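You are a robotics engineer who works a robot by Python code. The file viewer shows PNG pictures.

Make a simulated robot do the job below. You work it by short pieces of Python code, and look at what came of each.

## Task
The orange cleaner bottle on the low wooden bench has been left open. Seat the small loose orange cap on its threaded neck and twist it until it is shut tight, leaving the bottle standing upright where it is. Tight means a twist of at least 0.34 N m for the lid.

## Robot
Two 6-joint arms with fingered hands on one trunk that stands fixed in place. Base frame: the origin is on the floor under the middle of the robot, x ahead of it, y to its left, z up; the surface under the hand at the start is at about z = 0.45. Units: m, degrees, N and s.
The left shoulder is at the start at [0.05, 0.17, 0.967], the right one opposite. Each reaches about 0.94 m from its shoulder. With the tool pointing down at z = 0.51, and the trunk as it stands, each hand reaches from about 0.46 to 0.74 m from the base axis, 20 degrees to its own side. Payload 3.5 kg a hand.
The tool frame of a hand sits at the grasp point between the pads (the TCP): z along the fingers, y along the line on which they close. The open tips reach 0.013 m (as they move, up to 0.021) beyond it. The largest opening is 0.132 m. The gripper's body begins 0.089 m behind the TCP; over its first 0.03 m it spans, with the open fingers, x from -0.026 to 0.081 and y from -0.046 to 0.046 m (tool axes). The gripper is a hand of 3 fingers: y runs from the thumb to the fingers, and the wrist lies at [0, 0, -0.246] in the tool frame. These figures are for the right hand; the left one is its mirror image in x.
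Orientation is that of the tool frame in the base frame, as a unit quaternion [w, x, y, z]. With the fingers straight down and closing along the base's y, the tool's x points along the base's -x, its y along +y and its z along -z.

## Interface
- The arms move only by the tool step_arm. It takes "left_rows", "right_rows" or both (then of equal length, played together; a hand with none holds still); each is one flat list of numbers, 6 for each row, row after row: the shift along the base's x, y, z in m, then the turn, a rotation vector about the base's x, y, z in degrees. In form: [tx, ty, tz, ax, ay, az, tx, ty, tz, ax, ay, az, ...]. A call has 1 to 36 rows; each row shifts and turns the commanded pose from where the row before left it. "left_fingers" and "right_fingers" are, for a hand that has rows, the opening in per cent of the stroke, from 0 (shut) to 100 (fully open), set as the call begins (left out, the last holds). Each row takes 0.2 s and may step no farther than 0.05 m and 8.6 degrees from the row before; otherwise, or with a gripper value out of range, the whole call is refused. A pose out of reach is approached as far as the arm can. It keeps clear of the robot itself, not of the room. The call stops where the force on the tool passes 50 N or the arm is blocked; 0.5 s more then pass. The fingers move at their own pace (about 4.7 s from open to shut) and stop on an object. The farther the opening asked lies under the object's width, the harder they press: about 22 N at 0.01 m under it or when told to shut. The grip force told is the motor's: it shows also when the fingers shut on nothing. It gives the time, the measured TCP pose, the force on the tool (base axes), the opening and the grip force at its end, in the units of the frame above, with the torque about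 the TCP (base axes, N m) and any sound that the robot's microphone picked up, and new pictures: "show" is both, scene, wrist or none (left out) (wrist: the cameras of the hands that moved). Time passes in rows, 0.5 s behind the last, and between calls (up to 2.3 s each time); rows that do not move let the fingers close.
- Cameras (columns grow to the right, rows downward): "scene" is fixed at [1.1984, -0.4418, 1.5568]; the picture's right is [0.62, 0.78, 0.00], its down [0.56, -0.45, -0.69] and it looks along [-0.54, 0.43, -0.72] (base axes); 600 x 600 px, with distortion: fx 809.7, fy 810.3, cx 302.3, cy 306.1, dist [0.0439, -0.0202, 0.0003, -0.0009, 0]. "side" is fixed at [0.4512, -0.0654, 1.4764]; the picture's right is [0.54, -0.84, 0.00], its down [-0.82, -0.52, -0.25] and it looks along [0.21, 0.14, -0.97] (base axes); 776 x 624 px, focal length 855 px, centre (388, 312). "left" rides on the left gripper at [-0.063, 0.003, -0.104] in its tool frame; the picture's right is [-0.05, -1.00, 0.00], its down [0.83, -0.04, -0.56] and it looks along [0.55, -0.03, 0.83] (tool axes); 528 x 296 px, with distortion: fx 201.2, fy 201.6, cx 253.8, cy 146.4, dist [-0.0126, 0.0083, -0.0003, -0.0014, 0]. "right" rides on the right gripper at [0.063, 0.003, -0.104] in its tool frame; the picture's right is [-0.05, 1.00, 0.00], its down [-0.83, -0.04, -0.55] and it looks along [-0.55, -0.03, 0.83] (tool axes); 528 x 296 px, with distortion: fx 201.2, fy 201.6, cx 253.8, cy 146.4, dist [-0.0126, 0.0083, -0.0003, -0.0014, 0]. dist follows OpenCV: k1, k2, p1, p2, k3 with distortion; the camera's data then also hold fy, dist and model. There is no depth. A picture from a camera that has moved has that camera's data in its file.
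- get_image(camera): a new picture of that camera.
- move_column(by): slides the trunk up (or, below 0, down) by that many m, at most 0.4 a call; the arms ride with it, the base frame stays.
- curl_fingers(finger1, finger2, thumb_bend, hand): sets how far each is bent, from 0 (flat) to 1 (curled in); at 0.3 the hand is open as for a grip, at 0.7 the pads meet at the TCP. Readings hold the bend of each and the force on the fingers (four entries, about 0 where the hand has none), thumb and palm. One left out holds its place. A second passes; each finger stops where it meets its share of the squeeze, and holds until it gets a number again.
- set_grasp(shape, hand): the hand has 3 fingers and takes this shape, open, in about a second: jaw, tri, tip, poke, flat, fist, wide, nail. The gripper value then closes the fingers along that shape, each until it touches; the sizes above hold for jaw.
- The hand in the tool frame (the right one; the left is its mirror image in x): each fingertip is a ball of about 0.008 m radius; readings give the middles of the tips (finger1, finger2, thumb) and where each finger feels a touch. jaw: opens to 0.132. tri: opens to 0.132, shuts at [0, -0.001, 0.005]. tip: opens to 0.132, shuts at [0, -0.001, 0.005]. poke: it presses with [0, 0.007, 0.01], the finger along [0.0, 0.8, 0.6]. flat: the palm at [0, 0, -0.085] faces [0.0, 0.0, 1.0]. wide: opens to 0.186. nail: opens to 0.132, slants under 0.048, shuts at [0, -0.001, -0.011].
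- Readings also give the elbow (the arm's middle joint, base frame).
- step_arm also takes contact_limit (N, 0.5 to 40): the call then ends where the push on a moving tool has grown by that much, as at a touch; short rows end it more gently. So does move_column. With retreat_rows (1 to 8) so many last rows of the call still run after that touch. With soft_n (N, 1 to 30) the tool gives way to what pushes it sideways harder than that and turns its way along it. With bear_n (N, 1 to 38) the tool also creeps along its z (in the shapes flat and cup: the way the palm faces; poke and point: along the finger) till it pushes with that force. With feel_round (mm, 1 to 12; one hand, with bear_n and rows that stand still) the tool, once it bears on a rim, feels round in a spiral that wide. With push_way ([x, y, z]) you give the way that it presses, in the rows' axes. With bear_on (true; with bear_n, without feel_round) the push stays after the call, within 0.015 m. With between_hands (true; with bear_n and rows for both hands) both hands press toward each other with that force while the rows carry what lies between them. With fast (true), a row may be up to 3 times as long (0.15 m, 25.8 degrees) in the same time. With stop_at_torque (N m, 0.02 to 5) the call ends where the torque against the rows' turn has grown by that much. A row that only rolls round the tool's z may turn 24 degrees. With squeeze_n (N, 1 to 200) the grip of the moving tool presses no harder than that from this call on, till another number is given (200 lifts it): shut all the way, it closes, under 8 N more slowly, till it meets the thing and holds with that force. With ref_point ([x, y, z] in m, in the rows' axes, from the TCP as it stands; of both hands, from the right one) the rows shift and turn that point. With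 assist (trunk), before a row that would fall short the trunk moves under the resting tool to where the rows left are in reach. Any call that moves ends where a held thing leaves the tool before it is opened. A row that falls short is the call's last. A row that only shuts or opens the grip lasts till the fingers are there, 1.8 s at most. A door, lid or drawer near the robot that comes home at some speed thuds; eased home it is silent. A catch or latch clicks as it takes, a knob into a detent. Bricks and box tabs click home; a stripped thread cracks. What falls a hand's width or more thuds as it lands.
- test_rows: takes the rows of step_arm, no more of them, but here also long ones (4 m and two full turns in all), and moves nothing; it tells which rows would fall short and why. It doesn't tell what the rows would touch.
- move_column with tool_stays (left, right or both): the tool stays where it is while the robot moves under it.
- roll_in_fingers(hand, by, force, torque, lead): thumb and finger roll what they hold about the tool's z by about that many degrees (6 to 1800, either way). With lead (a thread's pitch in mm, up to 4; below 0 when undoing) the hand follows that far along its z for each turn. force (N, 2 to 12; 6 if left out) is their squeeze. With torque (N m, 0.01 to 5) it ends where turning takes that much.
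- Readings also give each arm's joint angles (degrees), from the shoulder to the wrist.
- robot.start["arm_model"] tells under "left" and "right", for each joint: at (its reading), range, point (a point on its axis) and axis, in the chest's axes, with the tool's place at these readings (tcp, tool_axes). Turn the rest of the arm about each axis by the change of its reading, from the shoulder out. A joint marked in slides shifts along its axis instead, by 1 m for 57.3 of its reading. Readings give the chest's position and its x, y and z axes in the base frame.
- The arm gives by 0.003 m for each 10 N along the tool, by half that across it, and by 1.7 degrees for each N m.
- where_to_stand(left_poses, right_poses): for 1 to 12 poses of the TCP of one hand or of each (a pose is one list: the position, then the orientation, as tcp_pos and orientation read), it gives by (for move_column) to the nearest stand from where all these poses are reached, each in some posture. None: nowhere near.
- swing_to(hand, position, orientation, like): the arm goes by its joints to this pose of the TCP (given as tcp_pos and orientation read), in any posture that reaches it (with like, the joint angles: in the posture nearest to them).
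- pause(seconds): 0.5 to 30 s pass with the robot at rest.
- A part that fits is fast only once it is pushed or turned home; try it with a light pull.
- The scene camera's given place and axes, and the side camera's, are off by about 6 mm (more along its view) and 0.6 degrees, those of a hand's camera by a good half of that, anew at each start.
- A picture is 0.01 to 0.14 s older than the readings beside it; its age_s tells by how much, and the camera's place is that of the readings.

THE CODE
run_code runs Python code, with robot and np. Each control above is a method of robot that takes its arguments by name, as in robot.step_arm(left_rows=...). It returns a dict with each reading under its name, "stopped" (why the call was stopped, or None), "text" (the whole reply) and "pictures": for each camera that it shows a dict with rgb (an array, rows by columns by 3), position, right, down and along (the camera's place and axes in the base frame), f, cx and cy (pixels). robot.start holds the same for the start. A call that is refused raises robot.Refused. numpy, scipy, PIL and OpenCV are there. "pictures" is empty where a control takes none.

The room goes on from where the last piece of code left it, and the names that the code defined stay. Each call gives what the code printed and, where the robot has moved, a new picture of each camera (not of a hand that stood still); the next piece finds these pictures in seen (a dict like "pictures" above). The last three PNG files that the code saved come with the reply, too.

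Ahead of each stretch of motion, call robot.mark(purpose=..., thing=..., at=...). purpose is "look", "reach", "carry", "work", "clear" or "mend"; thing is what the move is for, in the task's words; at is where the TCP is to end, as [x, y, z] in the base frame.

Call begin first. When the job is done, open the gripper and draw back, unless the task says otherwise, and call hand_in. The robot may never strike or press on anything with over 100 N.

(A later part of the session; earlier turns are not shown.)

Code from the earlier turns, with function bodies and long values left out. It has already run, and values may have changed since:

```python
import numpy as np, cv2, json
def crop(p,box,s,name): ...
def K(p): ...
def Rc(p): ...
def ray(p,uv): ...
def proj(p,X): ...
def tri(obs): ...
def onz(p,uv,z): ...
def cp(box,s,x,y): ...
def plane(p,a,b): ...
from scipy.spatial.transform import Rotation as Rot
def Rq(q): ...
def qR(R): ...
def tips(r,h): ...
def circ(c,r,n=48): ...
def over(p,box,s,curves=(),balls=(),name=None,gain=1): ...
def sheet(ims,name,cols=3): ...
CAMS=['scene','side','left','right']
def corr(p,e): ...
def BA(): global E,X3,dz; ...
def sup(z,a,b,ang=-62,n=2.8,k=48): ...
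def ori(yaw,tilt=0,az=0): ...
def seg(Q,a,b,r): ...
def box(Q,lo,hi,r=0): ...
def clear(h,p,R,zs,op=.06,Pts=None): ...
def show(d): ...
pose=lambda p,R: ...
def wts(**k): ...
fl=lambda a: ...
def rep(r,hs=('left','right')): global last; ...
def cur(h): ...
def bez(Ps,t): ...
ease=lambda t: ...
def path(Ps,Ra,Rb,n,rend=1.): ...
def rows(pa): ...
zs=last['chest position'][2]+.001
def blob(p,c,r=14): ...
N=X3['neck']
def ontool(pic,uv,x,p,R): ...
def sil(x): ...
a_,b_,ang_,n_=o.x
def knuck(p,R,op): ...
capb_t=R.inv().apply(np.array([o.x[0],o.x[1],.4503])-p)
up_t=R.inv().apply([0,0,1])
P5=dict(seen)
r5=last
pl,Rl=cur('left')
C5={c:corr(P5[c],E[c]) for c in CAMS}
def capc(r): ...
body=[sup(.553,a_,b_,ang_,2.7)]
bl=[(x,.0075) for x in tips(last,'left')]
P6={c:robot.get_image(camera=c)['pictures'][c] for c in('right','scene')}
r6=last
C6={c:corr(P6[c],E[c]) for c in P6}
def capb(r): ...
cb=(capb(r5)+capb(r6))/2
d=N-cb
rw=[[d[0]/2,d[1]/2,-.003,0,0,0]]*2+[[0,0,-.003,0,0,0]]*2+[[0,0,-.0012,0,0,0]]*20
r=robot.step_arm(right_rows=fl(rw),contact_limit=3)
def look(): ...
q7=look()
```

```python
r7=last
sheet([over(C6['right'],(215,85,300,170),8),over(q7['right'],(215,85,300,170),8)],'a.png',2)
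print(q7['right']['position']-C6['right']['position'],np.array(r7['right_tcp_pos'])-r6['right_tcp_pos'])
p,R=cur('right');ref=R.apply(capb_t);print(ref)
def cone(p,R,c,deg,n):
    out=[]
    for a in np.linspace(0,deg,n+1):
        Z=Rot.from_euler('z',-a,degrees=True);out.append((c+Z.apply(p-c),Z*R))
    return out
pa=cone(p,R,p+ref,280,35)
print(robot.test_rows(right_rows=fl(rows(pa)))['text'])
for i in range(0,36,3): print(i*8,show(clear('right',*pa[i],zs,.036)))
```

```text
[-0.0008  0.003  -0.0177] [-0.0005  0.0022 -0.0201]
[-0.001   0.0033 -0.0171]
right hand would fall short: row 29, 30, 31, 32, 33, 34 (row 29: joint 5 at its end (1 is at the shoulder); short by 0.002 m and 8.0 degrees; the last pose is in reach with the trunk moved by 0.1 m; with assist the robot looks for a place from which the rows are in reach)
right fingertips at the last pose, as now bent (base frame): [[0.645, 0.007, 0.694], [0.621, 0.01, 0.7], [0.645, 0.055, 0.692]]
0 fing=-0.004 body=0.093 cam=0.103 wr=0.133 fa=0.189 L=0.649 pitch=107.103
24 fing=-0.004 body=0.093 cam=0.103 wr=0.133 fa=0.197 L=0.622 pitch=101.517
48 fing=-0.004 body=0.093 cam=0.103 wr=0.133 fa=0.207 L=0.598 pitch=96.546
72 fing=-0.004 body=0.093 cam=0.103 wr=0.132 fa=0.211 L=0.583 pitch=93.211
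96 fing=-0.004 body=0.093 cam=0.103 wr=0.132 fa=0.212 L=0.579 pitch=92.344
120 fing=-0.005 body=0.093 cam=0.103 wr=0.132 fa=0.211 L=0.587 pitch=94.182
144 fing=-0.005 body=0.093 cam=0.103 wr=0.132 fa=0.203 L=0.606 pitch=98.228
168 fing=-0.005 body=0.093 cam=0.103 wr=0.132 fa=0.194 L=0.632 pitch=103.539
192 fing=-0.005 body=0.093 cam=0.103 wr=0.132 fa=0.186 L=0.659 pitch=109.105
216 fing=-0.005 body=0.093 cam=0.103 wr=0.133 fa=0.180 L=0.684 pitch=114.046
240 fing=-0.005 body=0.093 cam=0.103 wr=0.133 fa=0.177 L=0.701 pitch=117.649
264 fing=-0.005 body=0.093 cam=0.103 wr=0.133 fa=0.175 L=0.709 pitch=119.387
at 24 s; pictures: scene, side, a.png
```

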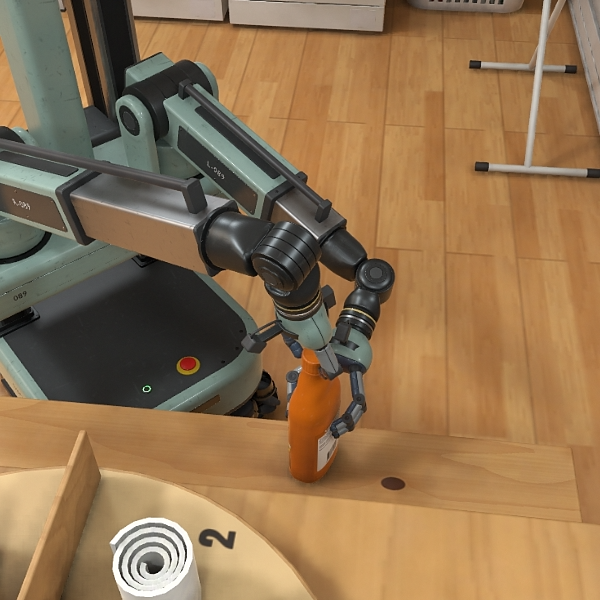

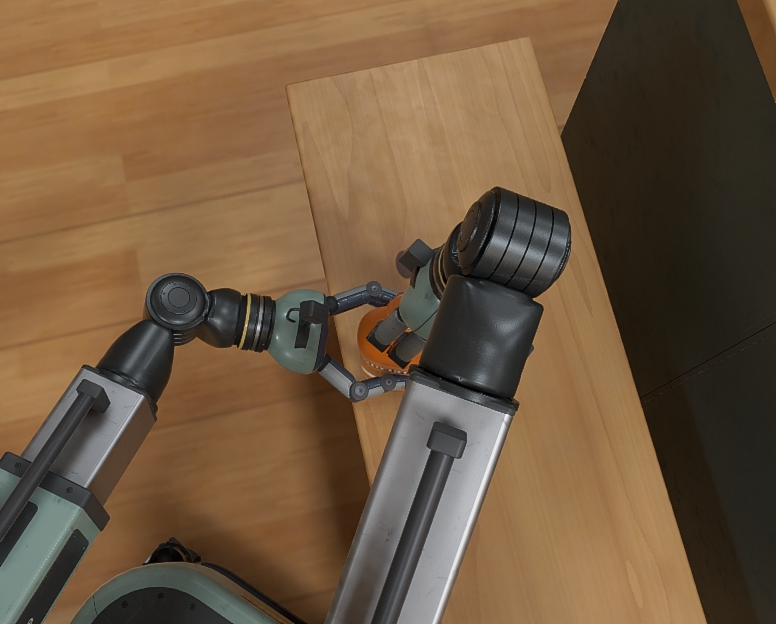

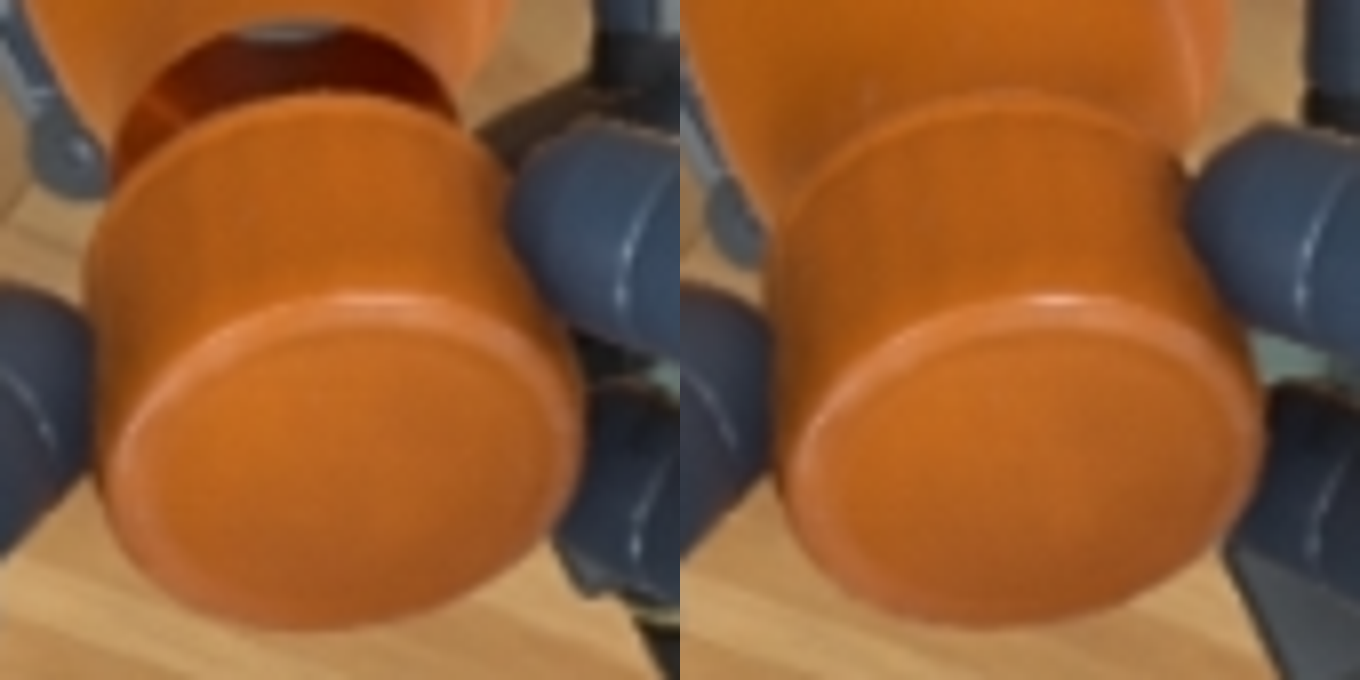

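```python
robot.mark(purpose='work',thing='orange cap',at=fl(pa[12][0]))
rw=[[0]*6]*4+[[0,0,0,0,0,-8]]*12+[[0]*6]*2
r=robot.step_arm(right_rows=fl(rw),ref_point=fl(ref),bear_n=4,push_way=[0,0,-1],stop_at_torque=.2,squeeze_n=12,right_fingers=0);rep(r);print('cap bottom - neck',capb(r)-N,Rq(r['right_orientation']).apply(up_t))
print(r['text'][:400])
q8=look();r8=last
```

```text
t 27.9 stopped None chest [-0.0011, 0.0002, 0.7596]
left tcp_pos=[0.6365, 0.0316, 0.5543] orientation=[0.501, 0.423, 0.69, -0.307] force=[-0.3, 0.9, 0.7] ft_torque=[0.03, -0.03, -0.04] opening=0.0546 gripper_force=21.6 finger forces=[11.0, 11.0, 0.0, 0.0, 20.8, 0.0] fingertips=[[-0.0114, 0.0344, 0.0046], [0.0118, 0.0348, 0.0045], [-0.0006, -0.0371, 0.0044]] joint angles=[8.2, 75.3, 0.0, 4.7, 76.1, -68.0, -9.0]
right tcp_pos=[0.6324, 0.0302, 0.6966] orientation=[0.126, 0.092, 0.987, 0.042] force=[0.8, -1.9, 3.8] ft_torque=[-0.06, 0.02, -0.02] opening=0.0329 gripper_force=12.1 finger forces=[5.3, 5.7, 0.0, 0.0, 13.1, 0.1] fingertips=[[0.0119, 0.0225, 0.0045], [-0.0126, 0.0241, 0.0056], [0.0001, -0.0249, 0.0038]] joint angles=[-19.5, 107.7, 0.0, 9.1, -1.6, -92.5, -60.0]
   left_mean force [-0.27, 1.77, 0.25]
   left_touch [[-0.011, 0.028, 0.0052], [0.0114, 0.03, 0.0051], [0.0007, -0.0306, 0.0035]]
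   right_mean force [-0.02, -2.73, 3.47]
   right_touch [[0.0089, 0.0175, 0.0039], [-0.0092, 0.0185, 0.0041], [0.0003, -0.0193, 0.0039]]
   right joints allow a turn about the tool's z of [230.0, -110.0]
cap bottom - neck [-0.0005  0.0014 -0.0042] [-0.0044  0.0109  0.9999]
time: 27.9
left_tcp_pos: [0.6365, 0.0316, 0.5543]
left_orientation: [0.501, 0.423, 0.69, -0.307]
left_force: [-0.3, 0.9, 0.7]
left_mean force: [-0.27, 1.77, 0.25]
left_ft_torque: [0.03, -0.03, -0.04]
left_opening: 0.0546
left_gripper_force: 21.6
left_shape: jaw
left_bend: [0.54, 0.54, 0.53]
left_finger forces: [11.0, 11.0, 0.0, 0.0, 20.8, 0.0]
left_fingertips: [[-0.0114, 0.0344, 0.0046], [0.0118,
at 28 s; pictures: scene, right, side, a.png
```

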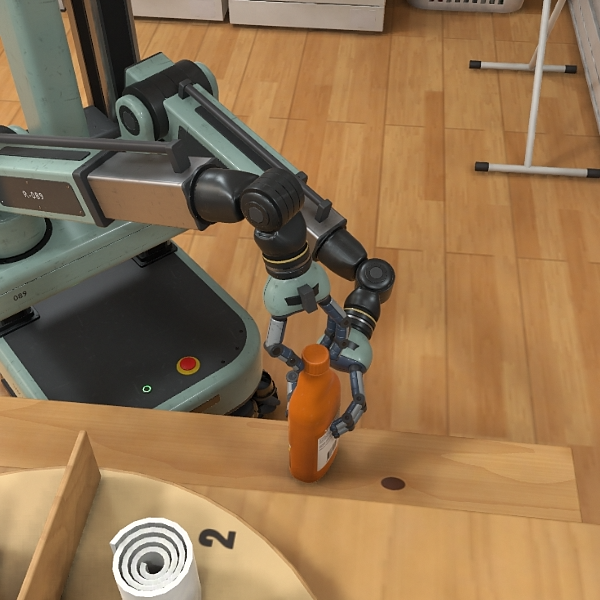

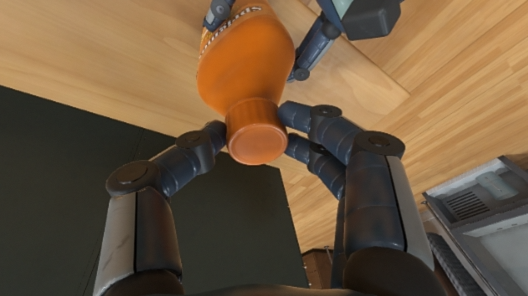

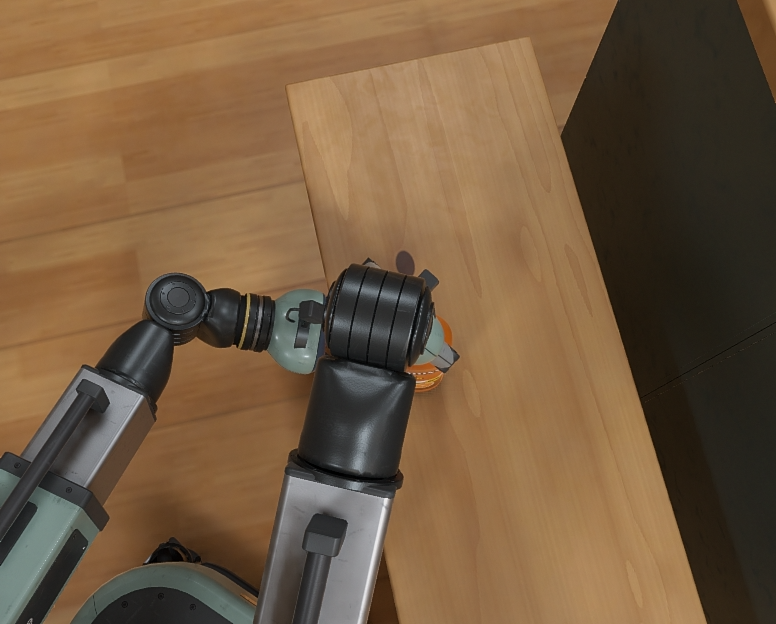

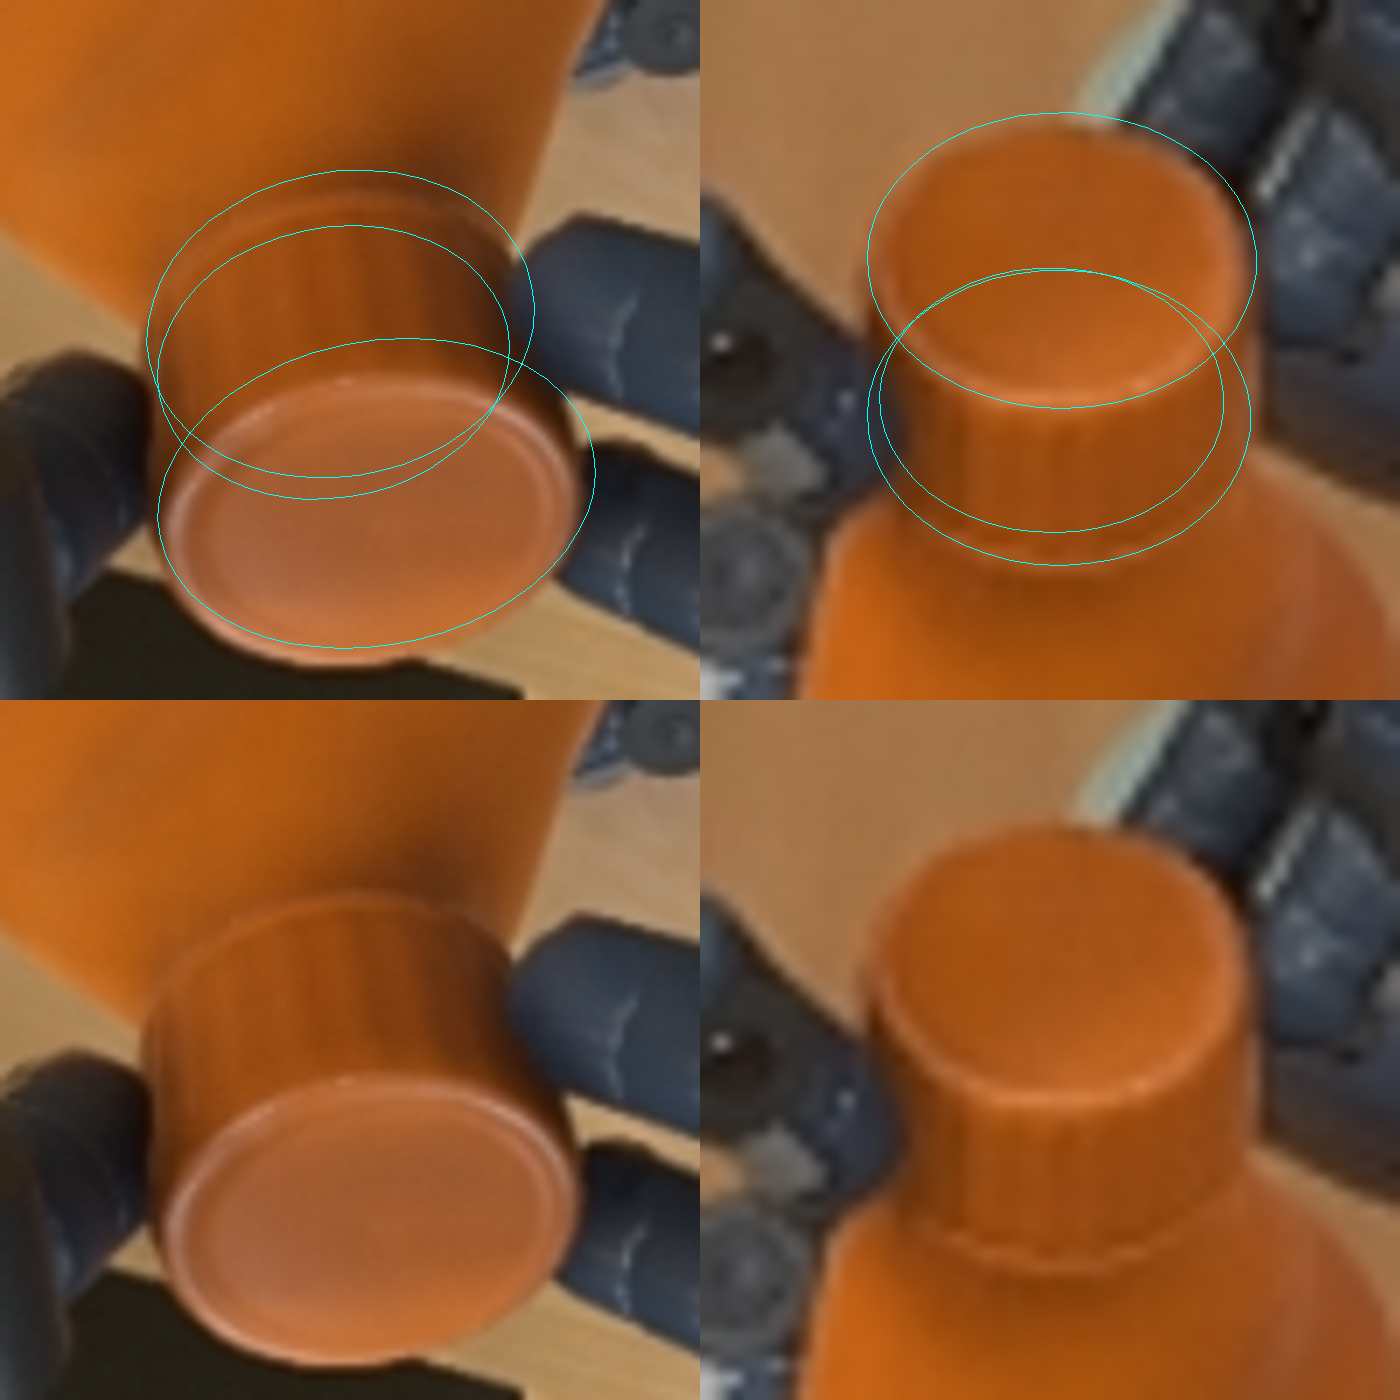

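```python
p,R=cur('right');ref=R.apply(capb_t);pa=cone(p,R,p+ref,112,14)
print(robot.test_rows(right_rows=fl(rows(pa)))['text'][:60])
robot.mark(purpose='work',thing='orange cap',at=fl(pa[-1][0]))
rw=[[0,-.0003,0,0,0,-8]]*3+[[0,0,0,0,0,-8]]*11+[[0]*6]*2
r=robot.step_arm(right_rows=fl(rw),ref_point=fl(ref),bear_n=4,push_way=[0,0,-1],stop_at_torque=.2);rep(r);print('cap bottom - neck',capb(r)-N,Rq(r['right_orientation']).apply(up_t))
q9=look();r9=last
```

```text
every row is in reach
right fingertips at the last pose, as 
t 31.3 stopped None chest [-0.001, 0.0003, 0.7595]
left tcp_pos=[0.6366, 0.0314, 0.5543] orientation=[0.501, 0.423, 0.69, -0.307] force=[-0.4, -0.2, 0.2] ft_torque=[-0.01, -0.01, -0.04] opening=0.0546 gripper_force=22.1 finger forces=[11.2, 10.9, 0.0, 0.1, 21.1, 0.0] fingertips=[[-0.0114, 0.0344, 0.0046], [0.0118, 0.0348, 0.0045], [-0.0006, -0.0371, 0.0044]] joint angles=[8.2, 75.3, 0.0, 4.7, 76.1, -67.9, -9.0]
right tcp_pos=[0.6369, 0.0344, 0.6961] orientation=[0.108, 0.871, 0.473, -0.078] force=[0.2, -0.9, 3.6] ft_torque=[0.01, -0.01, 0.06] opening=0.0324 gripper_force=12.1 finger forces=[5.0, 6.6, 0.0, 0.1, 11.0, 0.0] fingertips=[[0.012, 0.0218, 0.0051], [-0.0115, 0.0251, 0.0051], [0.0001, -0.0249, 0.0038]] joint angles=[-24.2, 105.0, 0.0, 14.7, -14.0, -112.6, 52.5]
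   left_mean force [0.53, 0.7, 0.04]
   left_touch [[-0.0113, 0.029, 0.0051], [0.0116, 0.0302, 0.0055], [-0.0001, -0.0309, 0.0032]]
   right_mean force [-0.03, -1.37, 3.89]
   right_touch [[0.0091, 0.0174, 0.0048], [-0.009, 0.0193, 0.0035], [-0.0001, -0.0181, 0.0041]]
   right joints allow a turn about the tool's z of [120.0, -220.0]
cap bottom - neck [-0.0001  0.0016 -0.0047] [0.0032 0.002  1.    ]
at 31 s; pictures: scene, right, side, a.png
```

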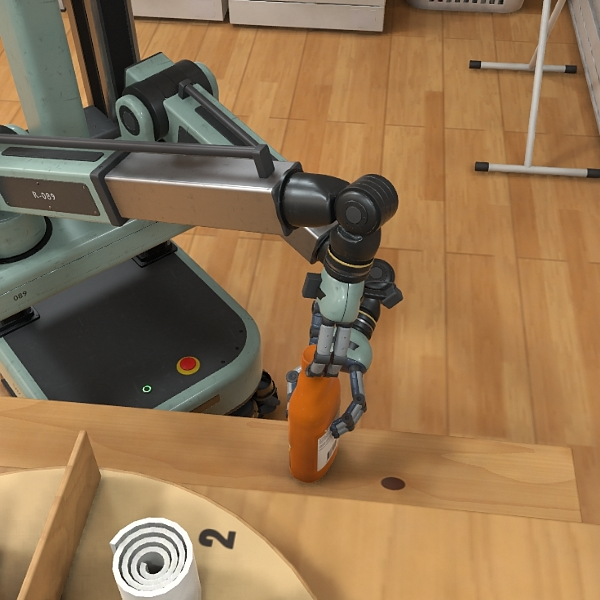

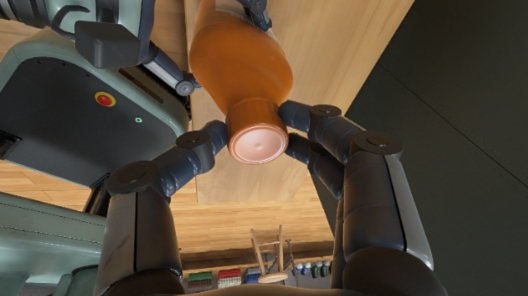

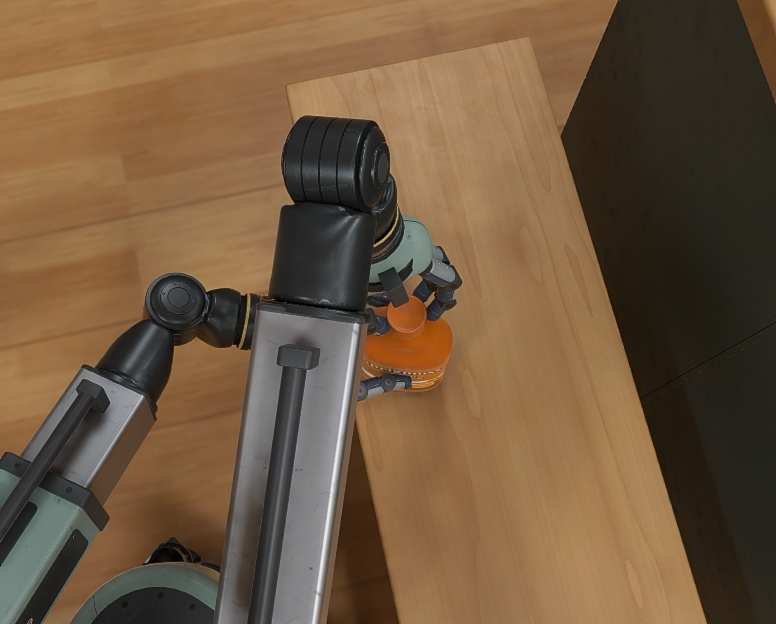

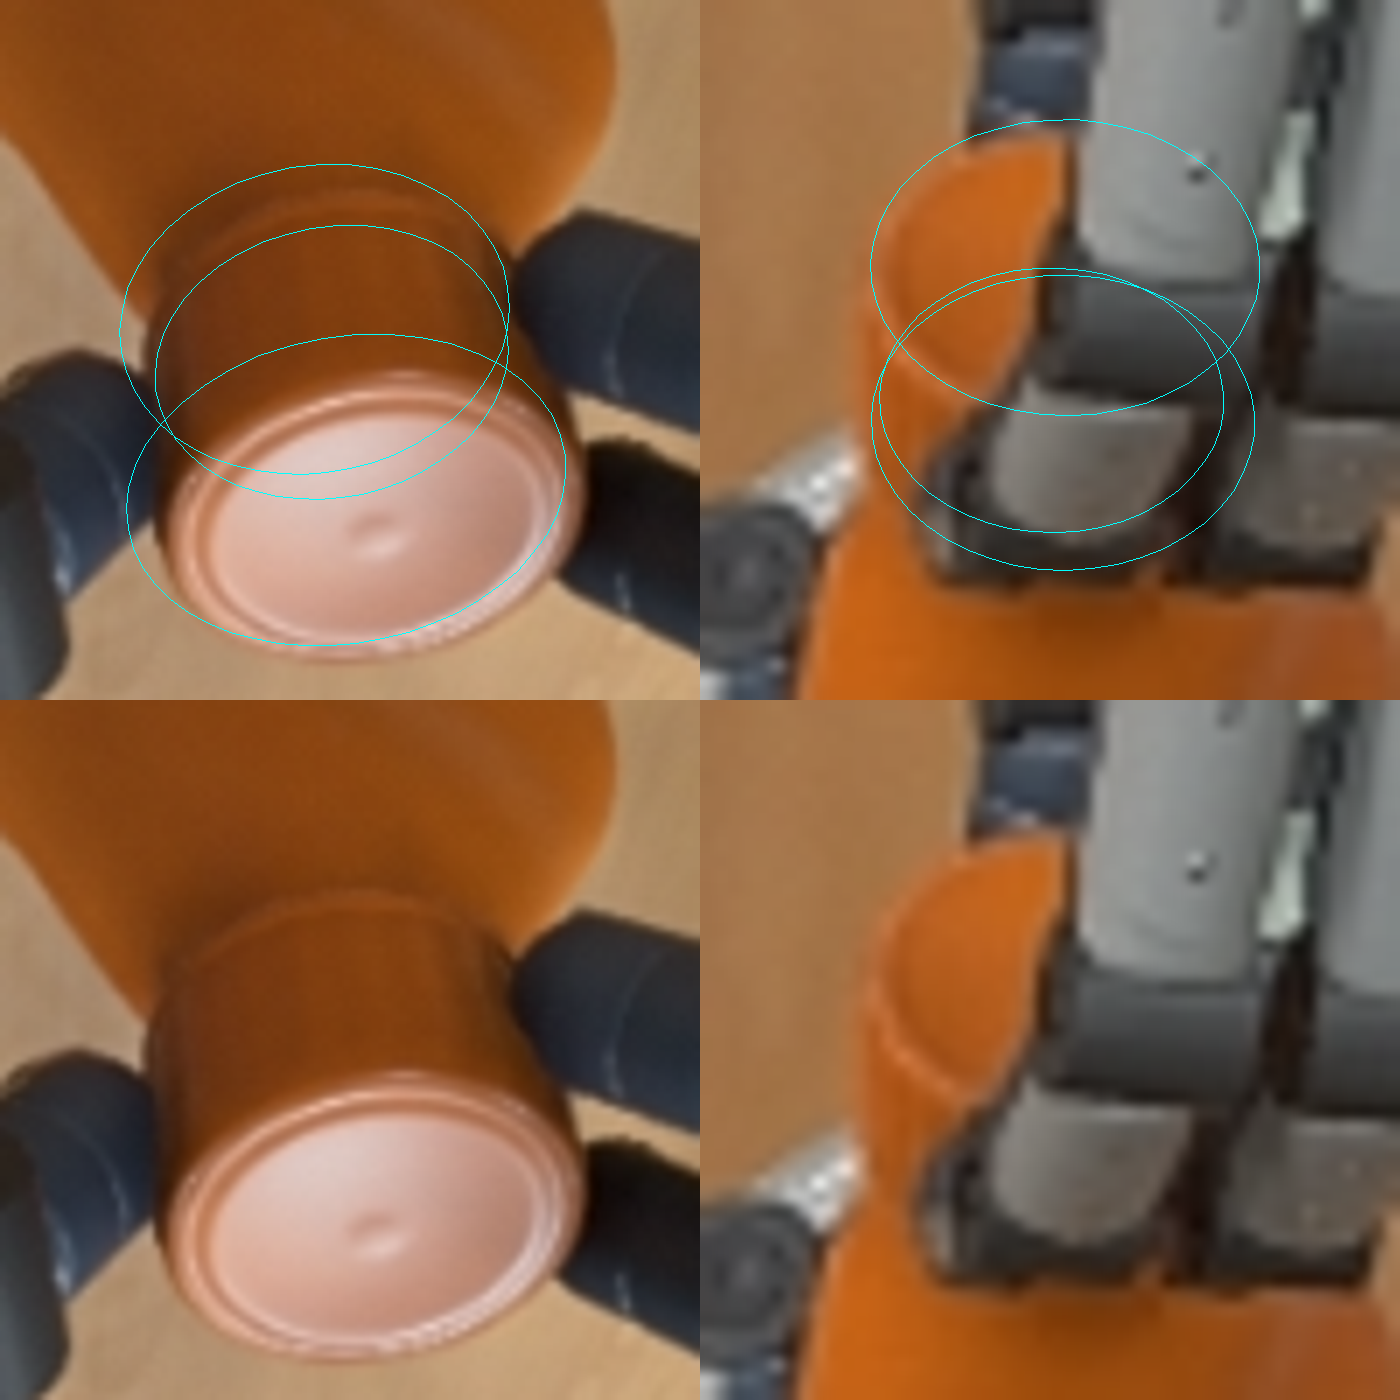

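```python
p,R=cur('right')
Rv=ori(-88);pT=np.array([N[0]-.0002,N[1]+.0008,.698])
pa=[(p,R)]*3+path([p,pT],R,Rv,6)
rw=np.vstack([rows(pa),[[0,0,0,0,0,a] for a in(14,21,22,22,22,21,16,10)]])
print(np.linalg.norm(rw[:,3:],axis=1))
t=robot.test_rows(right_rows=fl(rw))['text'];print(t)
if t.startswith('every'):
    robot.mark(purpose='reach',thing='orange cap',at=fl(pT))
    r=robot.step_arm(right_rows=fl(rw),right_fingers=39);rep(r);print(pT)
    p,R=cur('right');print(R.apply([0,0,1]))
    q={c:corr(robot.get_image(camera=c)['pictures'][c],E[c]) for c in('right','scene')}
    cs=[circ(N+[0,0,-.003],.019),circ(N+[0,0,.0205],.019)]
    sheet([over(q['right'],(205,70,305,170),7,cs),over(q['scene'],(290,335,340,385),14,cs)],'a.png',2)
```

```text
[ 0.      0.      0.      4.5859  6.7025  7.7607  7.7607  6.7025  4.5859
 14.     21.     22.     22.     22.     21.     16.     10.    ]
every row is in reach
right fingertips at the last pose, as now bent (base frame): [[0.612, 0.03, 0.691], [0.621, 0.052, 0.691], [0.659, 0.017, 0.692]]
t 35.9 stopped None chest [-0.0009, 0.0003, 0.7595]
left tcp_pos=[0.6365, 0.0313, 0.5543] orientation=[0.5, 0.424, 0.69, -0.308] force=[-0.4, 0.9, 0.5] ft_torque=[-0.01, -0.04, -0.03] opening=0.0546 gripper_force=21.6 finger forces=[10.8, 10.8, 0.0, 0.1, 21.6, 0.0] fingertips=[[-0.0114, 0.0344, 0.0046], [0.0118, 0.0348, 0.0045], [-0.0006, -0.0371, 0.0044]] joint angles=[8.2, 75.3, 0.0, 4.7, 76.1, -67.9, -9.0]
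right tcp_pos=[0.638, 0.0294, 0.6955] orientation=[-0.001, -0.501, 0.866, 0.002] force=[0.7, 0.4, 0.3] ft_torque=[-0.02, 0.01, 0.03] opening=0.0524 gripper_force=0.1 finger forces=[0.0, 0.0, 0.0, 0.0, 0.1, 0.0] fingertips=[[0.0117, 0.0337, 0.0051], [-0.0118, 0.0344, 0.0054], [-0.0007, -0.035, 0.0042]] joint angles=[-18.7, 106.5, 0.0, 13.0, 0.1, -106.7, -131.3]
   left_touch [[-0.0109, 0.0295, 0.0054], [0.0107, 0.0302, 0.0048], [0.0002, -0.031, 0.0036]]
   right joints allow a turn about the tool's z of [300.0, -40.0]
[0.6362 0.0302 0.698 ]
[-0.0037  0.0025 -1.    ]
at 36 s; pictures: scene, right, side, a.png
```

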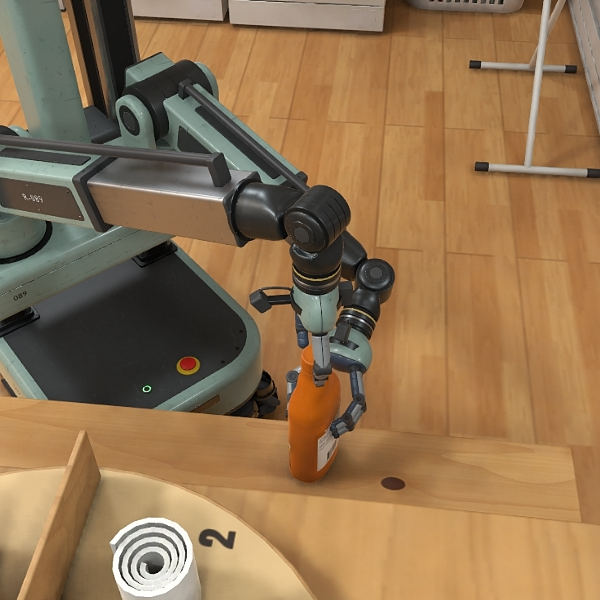

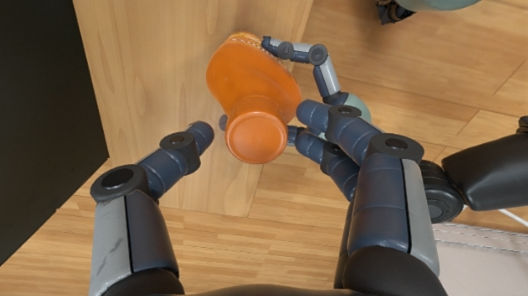

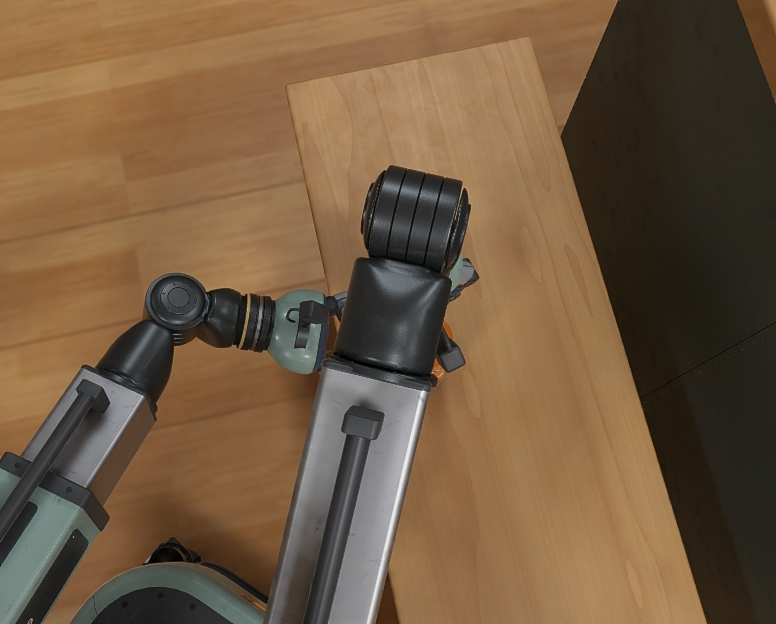

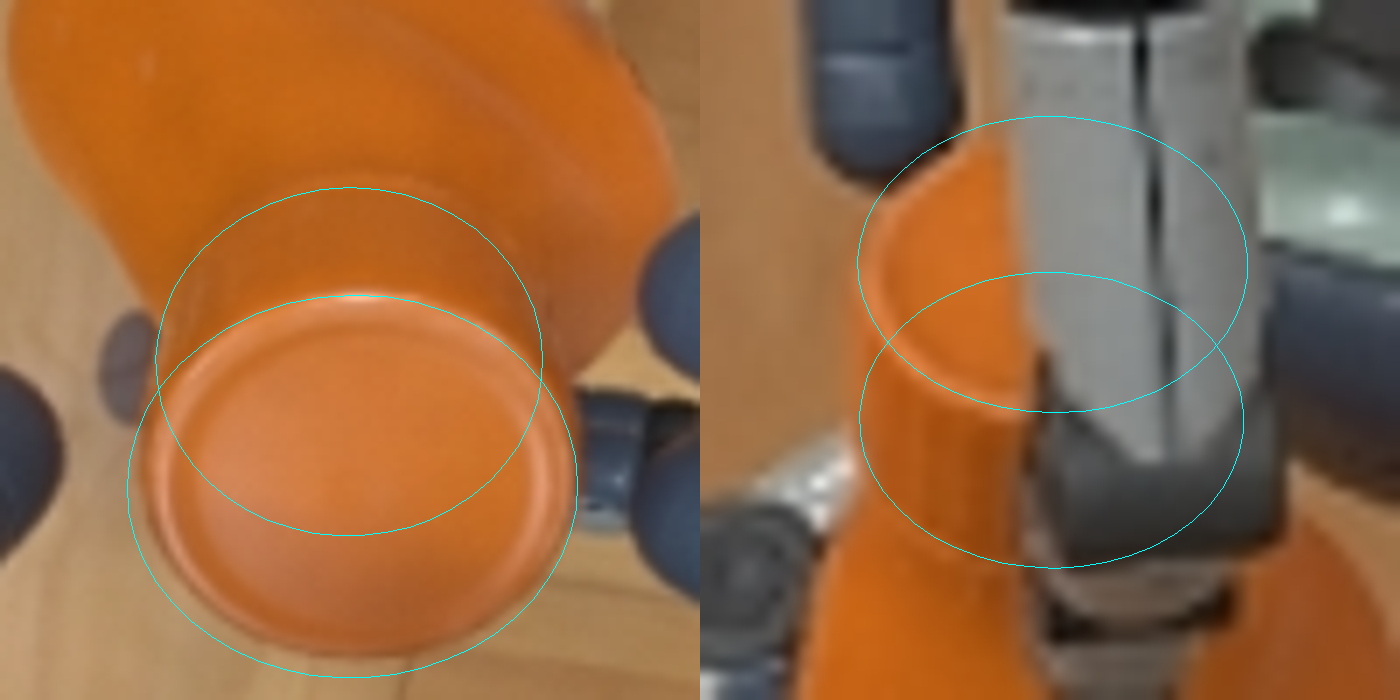

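```python
robot.mark(purpose='reach',thing='orange cap',at=[.6368,.0298,.696])
r=robot.step_arm(right_rows=[-.001,.0004,.0005,0,0,0]+[0]*24,right_fingers=0,squeeze_n=14);rep(r,['right'])
if .03<r['right_opening']<.037 and np.hypot(*r['right_mean force'][:2])<4:
    robot.mark(purpose='work',thing='orange cap',at=fl(r['right_tcp_pos']))
    r=robot.step_arm(right_rows=[0,0,0,0,0,-8]*36,bear_n=3,stop_at_torque=.17);rep(r)
    print(r['text'][-500:])
```

```text
t 37.4 stopped None chest [-0.0009, 0.0003, 0.7595]
right tcp_pos=[0.6354, 0.0284, 0.6948] orientation=[-0.001, -0.5, 0.866, 0.001] force=[0.8, -0.4, -0.4] ft_torque=[0.02, 0.01, -0.01] opening=0.0322 gripper_force=14.5 finger forces=[5.3, 5.9, 0.0, 0.0, 11.2, 0.0] fingertips=[[0.0121, 0.0213, 0.0052], [-0.0124, 0.0228, 0.0051], [-0.0005, -0.026, 0.0041]] joint angles=[-18.7, 106.6, 0.0, 12.9, 0.1, -106.7, -131.1]
   left_mean force [0.01, 0.11, 0.15]
   left_touch [[-0.0107, 0.0295, 0.0043], [0.0112, 0.0288, 0.0055], [0.0005, -0.0323, 0.0036]]
   right_mean force [0.21, 0.0, 0.04]
   right_touch [[0.0082, 0.0158, 0.0049], [-0.009, 0.0168, 0.0059], [0.0, -0.0197, 0.004]]
   right joints allow a turn about the tool's z of [300.0, -40.0]
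t 39.4 stopped stopped in row 8 (right hand): the torque grew by the amount asked; the commanded pose is now the measured one chest [-0.0009, 0.0003, 0.7595]
left tcp_pos=[0.637, 0.0312, 0.5542] orientation=[0.5, 0.424, 0.689, -0.308] force=[0.4, -1.5, -1.1] ft_torque=[0.01, 0.03, 0.0] opening=0.0544 gripper_force=21.7 finger forces=[11.8, 10.6, 0.0, 0.1, 22.8, 0.1] fingertips=[[-0.0114, 0.0344, 0.0046], [0.0118, 0.0348, 0.0045], [-0.0006, -0.0371, 0.0044]] joint angles=[8.2, 75.4, 0.0, 4.7, 76.0, -68.1, -8.9]
right tcp_pos=[0.6357, 0.0299, 0.694] orientation=[-0.002, -0.111, 0.994, 0.002] force=[-1.1, 0.6, 0.3] ft_torque=[0.03, 0.0, -0.09] opening=0.0326 gripper_force=14.0 finger forces=[7.5, 7.4, 0.0, 0.0, 13.7, 0.1] fingertips=[[0.0121, 0.0213, 0.0052], [-0.0124, 0.0228, 0.0051], [-0.0005, -0.026, 0.0041]] joint angles=[-18.7, 106.5, 0.0, 12.9, 0.3, -106.5, -83.9]
   left_touch [[-0.0113, 0.0288, 0.0042], [0.0111, 0.0293, 0.0055], [-0.0001, -0.0318, 0.0035]]
   right_touch [[0.0087, 0.016, 0.0044], [-0.0089, 0.0171, 0.0048], [-0.0002, -0.02, 0.0041]]
   right joints allow a turn about the tool's z of [250.0, -80.0]
   stopped in row 8 (right hand) the torque grew by the amount asked; the commanded pose is now the measured one
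, [-0.0089, 0.0171, 0.0048], [-0.0002, -0.02, 0.0041]]
right_joint angles: [-18.7, 106.5, 0.0, 12.9, 0.3, -106.5, -83.9]
right_elbow: [0.5456, -0.0034, 0.9145]
right joints allow a turn about the tool's z of: [250.0, -80.0]
trunk travel left (down, up): [-0.244, 0.466]
chest position: [-0.0009, 0.0003, 0.7595]
chest axes: [[1.0, 0.0, -0.0002], [0.0, 1.0, -0.0002], [0.0002, 0.0002, 1.0]]
stopped in row 8 (right hand): the torque grew by the amount asked; the commanded pose is now the measured one
at 39 s; pictures: scene, right, side
```

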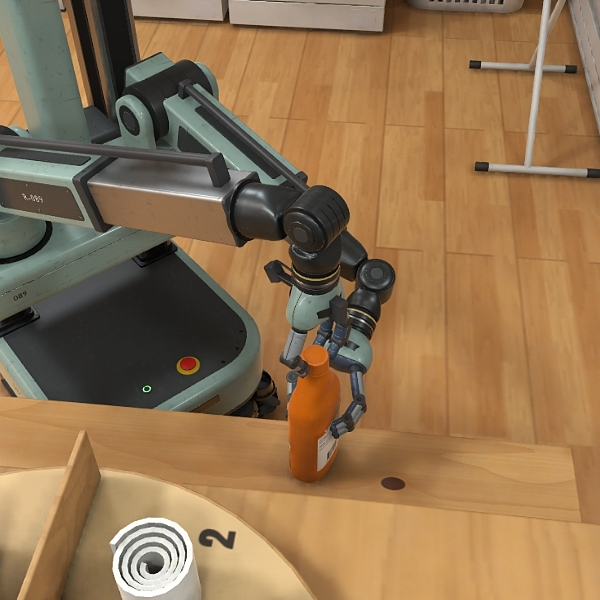

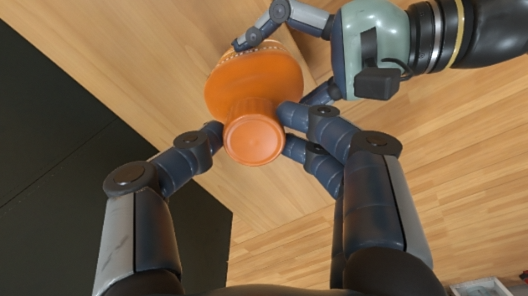

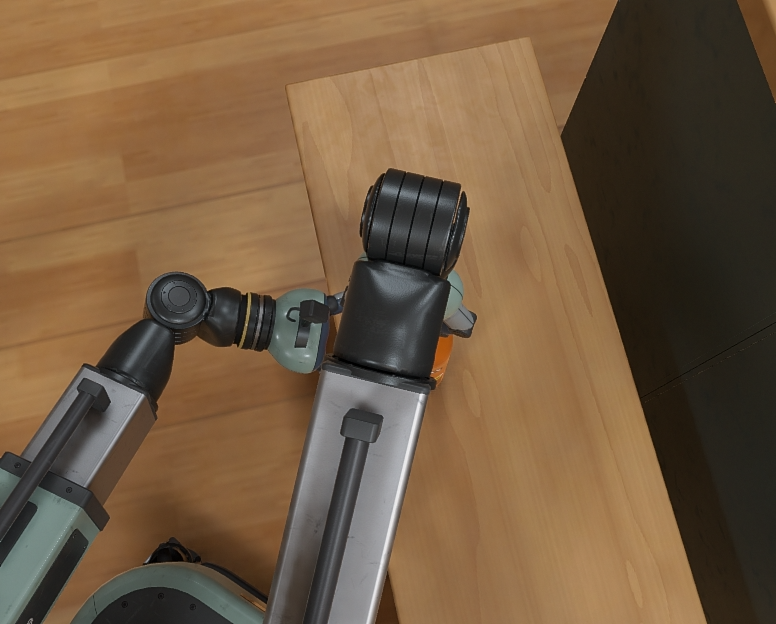

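```python
robot.mark(purpose='work',thing='orange cap',at=fl(last['right_tcp_pos']))
r=robot.step_arm(right_rows=[0]*6+[0,0,0,0,0,-2]*6,right_fingers=0,squeeze_n=200,stop_at_torque=.62);rep(r)
```

```text
t 41.6 stopped None chest [-0.001, 0.0003, 0.7596]
left tcp_pos=[0.6369, 0.031, 0.5543] orientation=[0.498, 0.427, 0.688, -0.309] force=[1.3, -0.8, -0.6] ft_torque=[0.04, 0.0, -0.46] opening=0.0544 gripper_force=22.2 finger forces=[12.5, 10.7, 0.0, 0.0, 22.0, 0.0] fingertips=[[-0.0114, 0.0344, 0.0046], [0.0118, 0.0348, 0.0045], [-0.0006, -0.0371, 0.0044]] joint angles=[8.3, 75.4, 0.0, 4.8, 75.9, -68.6, -9.0]
right tcp_pos=[0.6356, 0.03, 0.6937] orientation=[-0.002, -0.011, 1.0, 0.003] force=[1.3, 0.8, 3.0] ft_torque=[0.01, 0.0, 0.51] opening=0.0319 gripper_force=22.4 finger forces=[12.6, 9.7, 0.0, 0.1, 21.2, 0.0] fingertips=[[0.0118, 0.0198, 0.0055], [-0.0124, 0.0228, 0.0051], [-0.0005, -0.026, 0.0041]] joint angles=[-18.7, 106.4, 0.0, 12.9, 0.4, -106.5, -72.6]
   left_touch [[-0.0109, 0.0291, 0.0038], [0.0108, 0.0296, 0.0042], [0.0001, -0.0301, 0.0033]]
   right_touch [[0.0084, 0.0164, 0.0048], [-0.0089, 0.0178, 0.0054], [0.0, -0.0197, 0.004]]
   right joints allow a turn about the tool's z of [240.0, -100.0]
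at 42 s; pictures: scene, right, side
```

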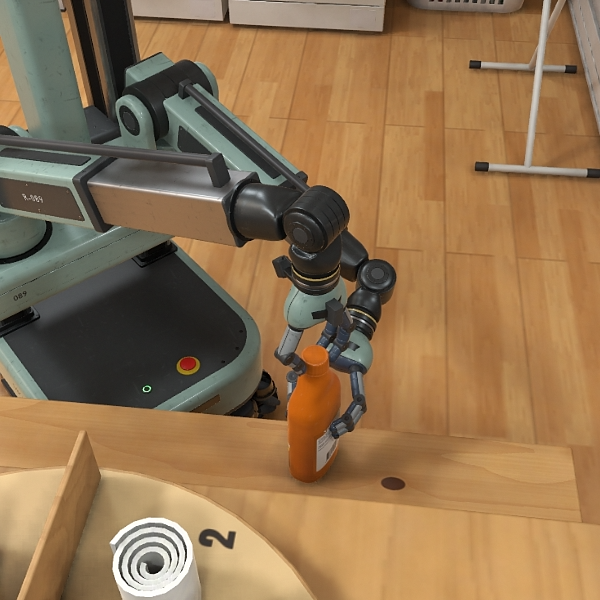

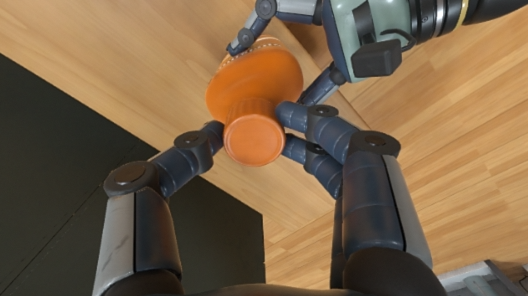

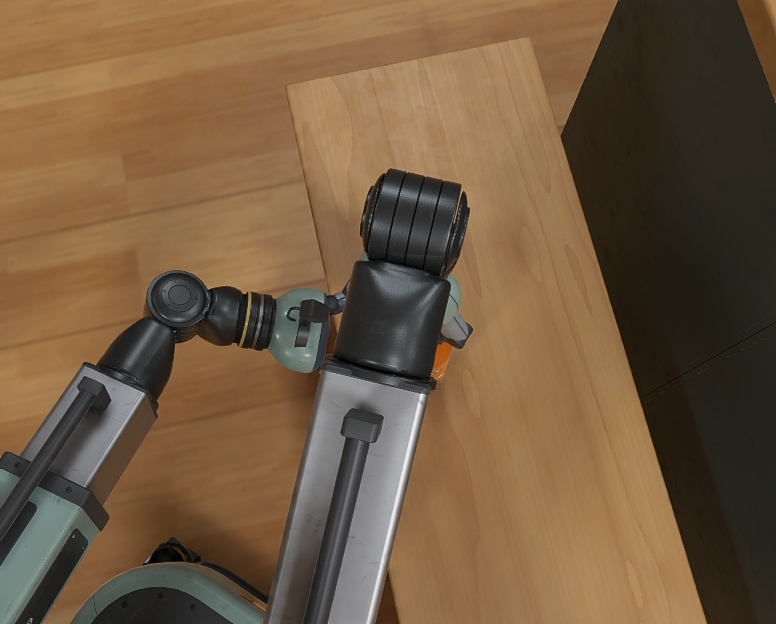

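```python
r=robot.pause(seconds=.5);rep(r)
q={c:corr(robot.get_image(camera=c)['pictures'][c],E[c]) for c in('right','scene','left')}
cs=[circ(N+[0,0,-.005],.019),circ(N+[0,0,.0185],.019)]
sheet([over(q['right'],(205,70,305,170),7,cs),over(q['scene'],(290,335,340,385),14,cs),over(q['right'],(205,70,305,170),7),over(q['scene'],(290,335,340,385),14)],'a.png',2)
```

```text
t 42.1 stopped None chest [-0.001, 0.0003, 0.7596]
left tcp_pos=[0.6368, 0.031, 0.5543] orientation=[0.498, 0.427, 0.688, -0.309] force=[0.0, -0.5, 0.0] ft_torque=[0.05, 0.0, -0.39] opening=0.0544 gripper_force=22.5 finger forces=[12.4, 10.7, 0.0, 0.1, 21.9, 0.1] fingertips=[[-0.0114, 0.0344, 0.0046], [0.0118, 0.0348, 0.0045], [-0.0006, -0.0371, 0.0044]] joint angles=[8.3, 75.4, 0.0, 4.8, 75.9, -68.6, -9.0]
right tcp_pos=[0.6356, 0.03, 0.6937] orientation=[-0.002, -0.01, 1.0, 0.003] force=[-0.2, 0.9, 2.8] ft_torque=[-0.02, -0.01, 0.48] opening=0.0319 gripper_force=22.3 finger forces=[12.6, 9.6, 0.0, 0.0, 21.2, 0.0] fingertips=[[0.0118, 0.0198, 0.0055], [-0.0124, 0.0228, 0.0051], [-0.0005, -0.026, 0.0041]] joint angles=[-18.7, 106.4, 0.0, 12.9, 0.4, -106.6, -72.5]
   left_mean force [0.72, -0.81, 0.01]
   left_touch [[-0.0108, 0.0286, 0.0038], [0.0105, 0.0298, 0.0046], [-0.0004, -0.0314, 0.0036]]
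   right_mean force [0.76, 0.37, 2.62]
   right_touch [[0.0092, 0.0165, 0.0052], [-0.0089, 0.0175, 0.005], [-0.0007, -0.0203, 0.0036]]
at 42 s; pictures: scene, side, a.png
```

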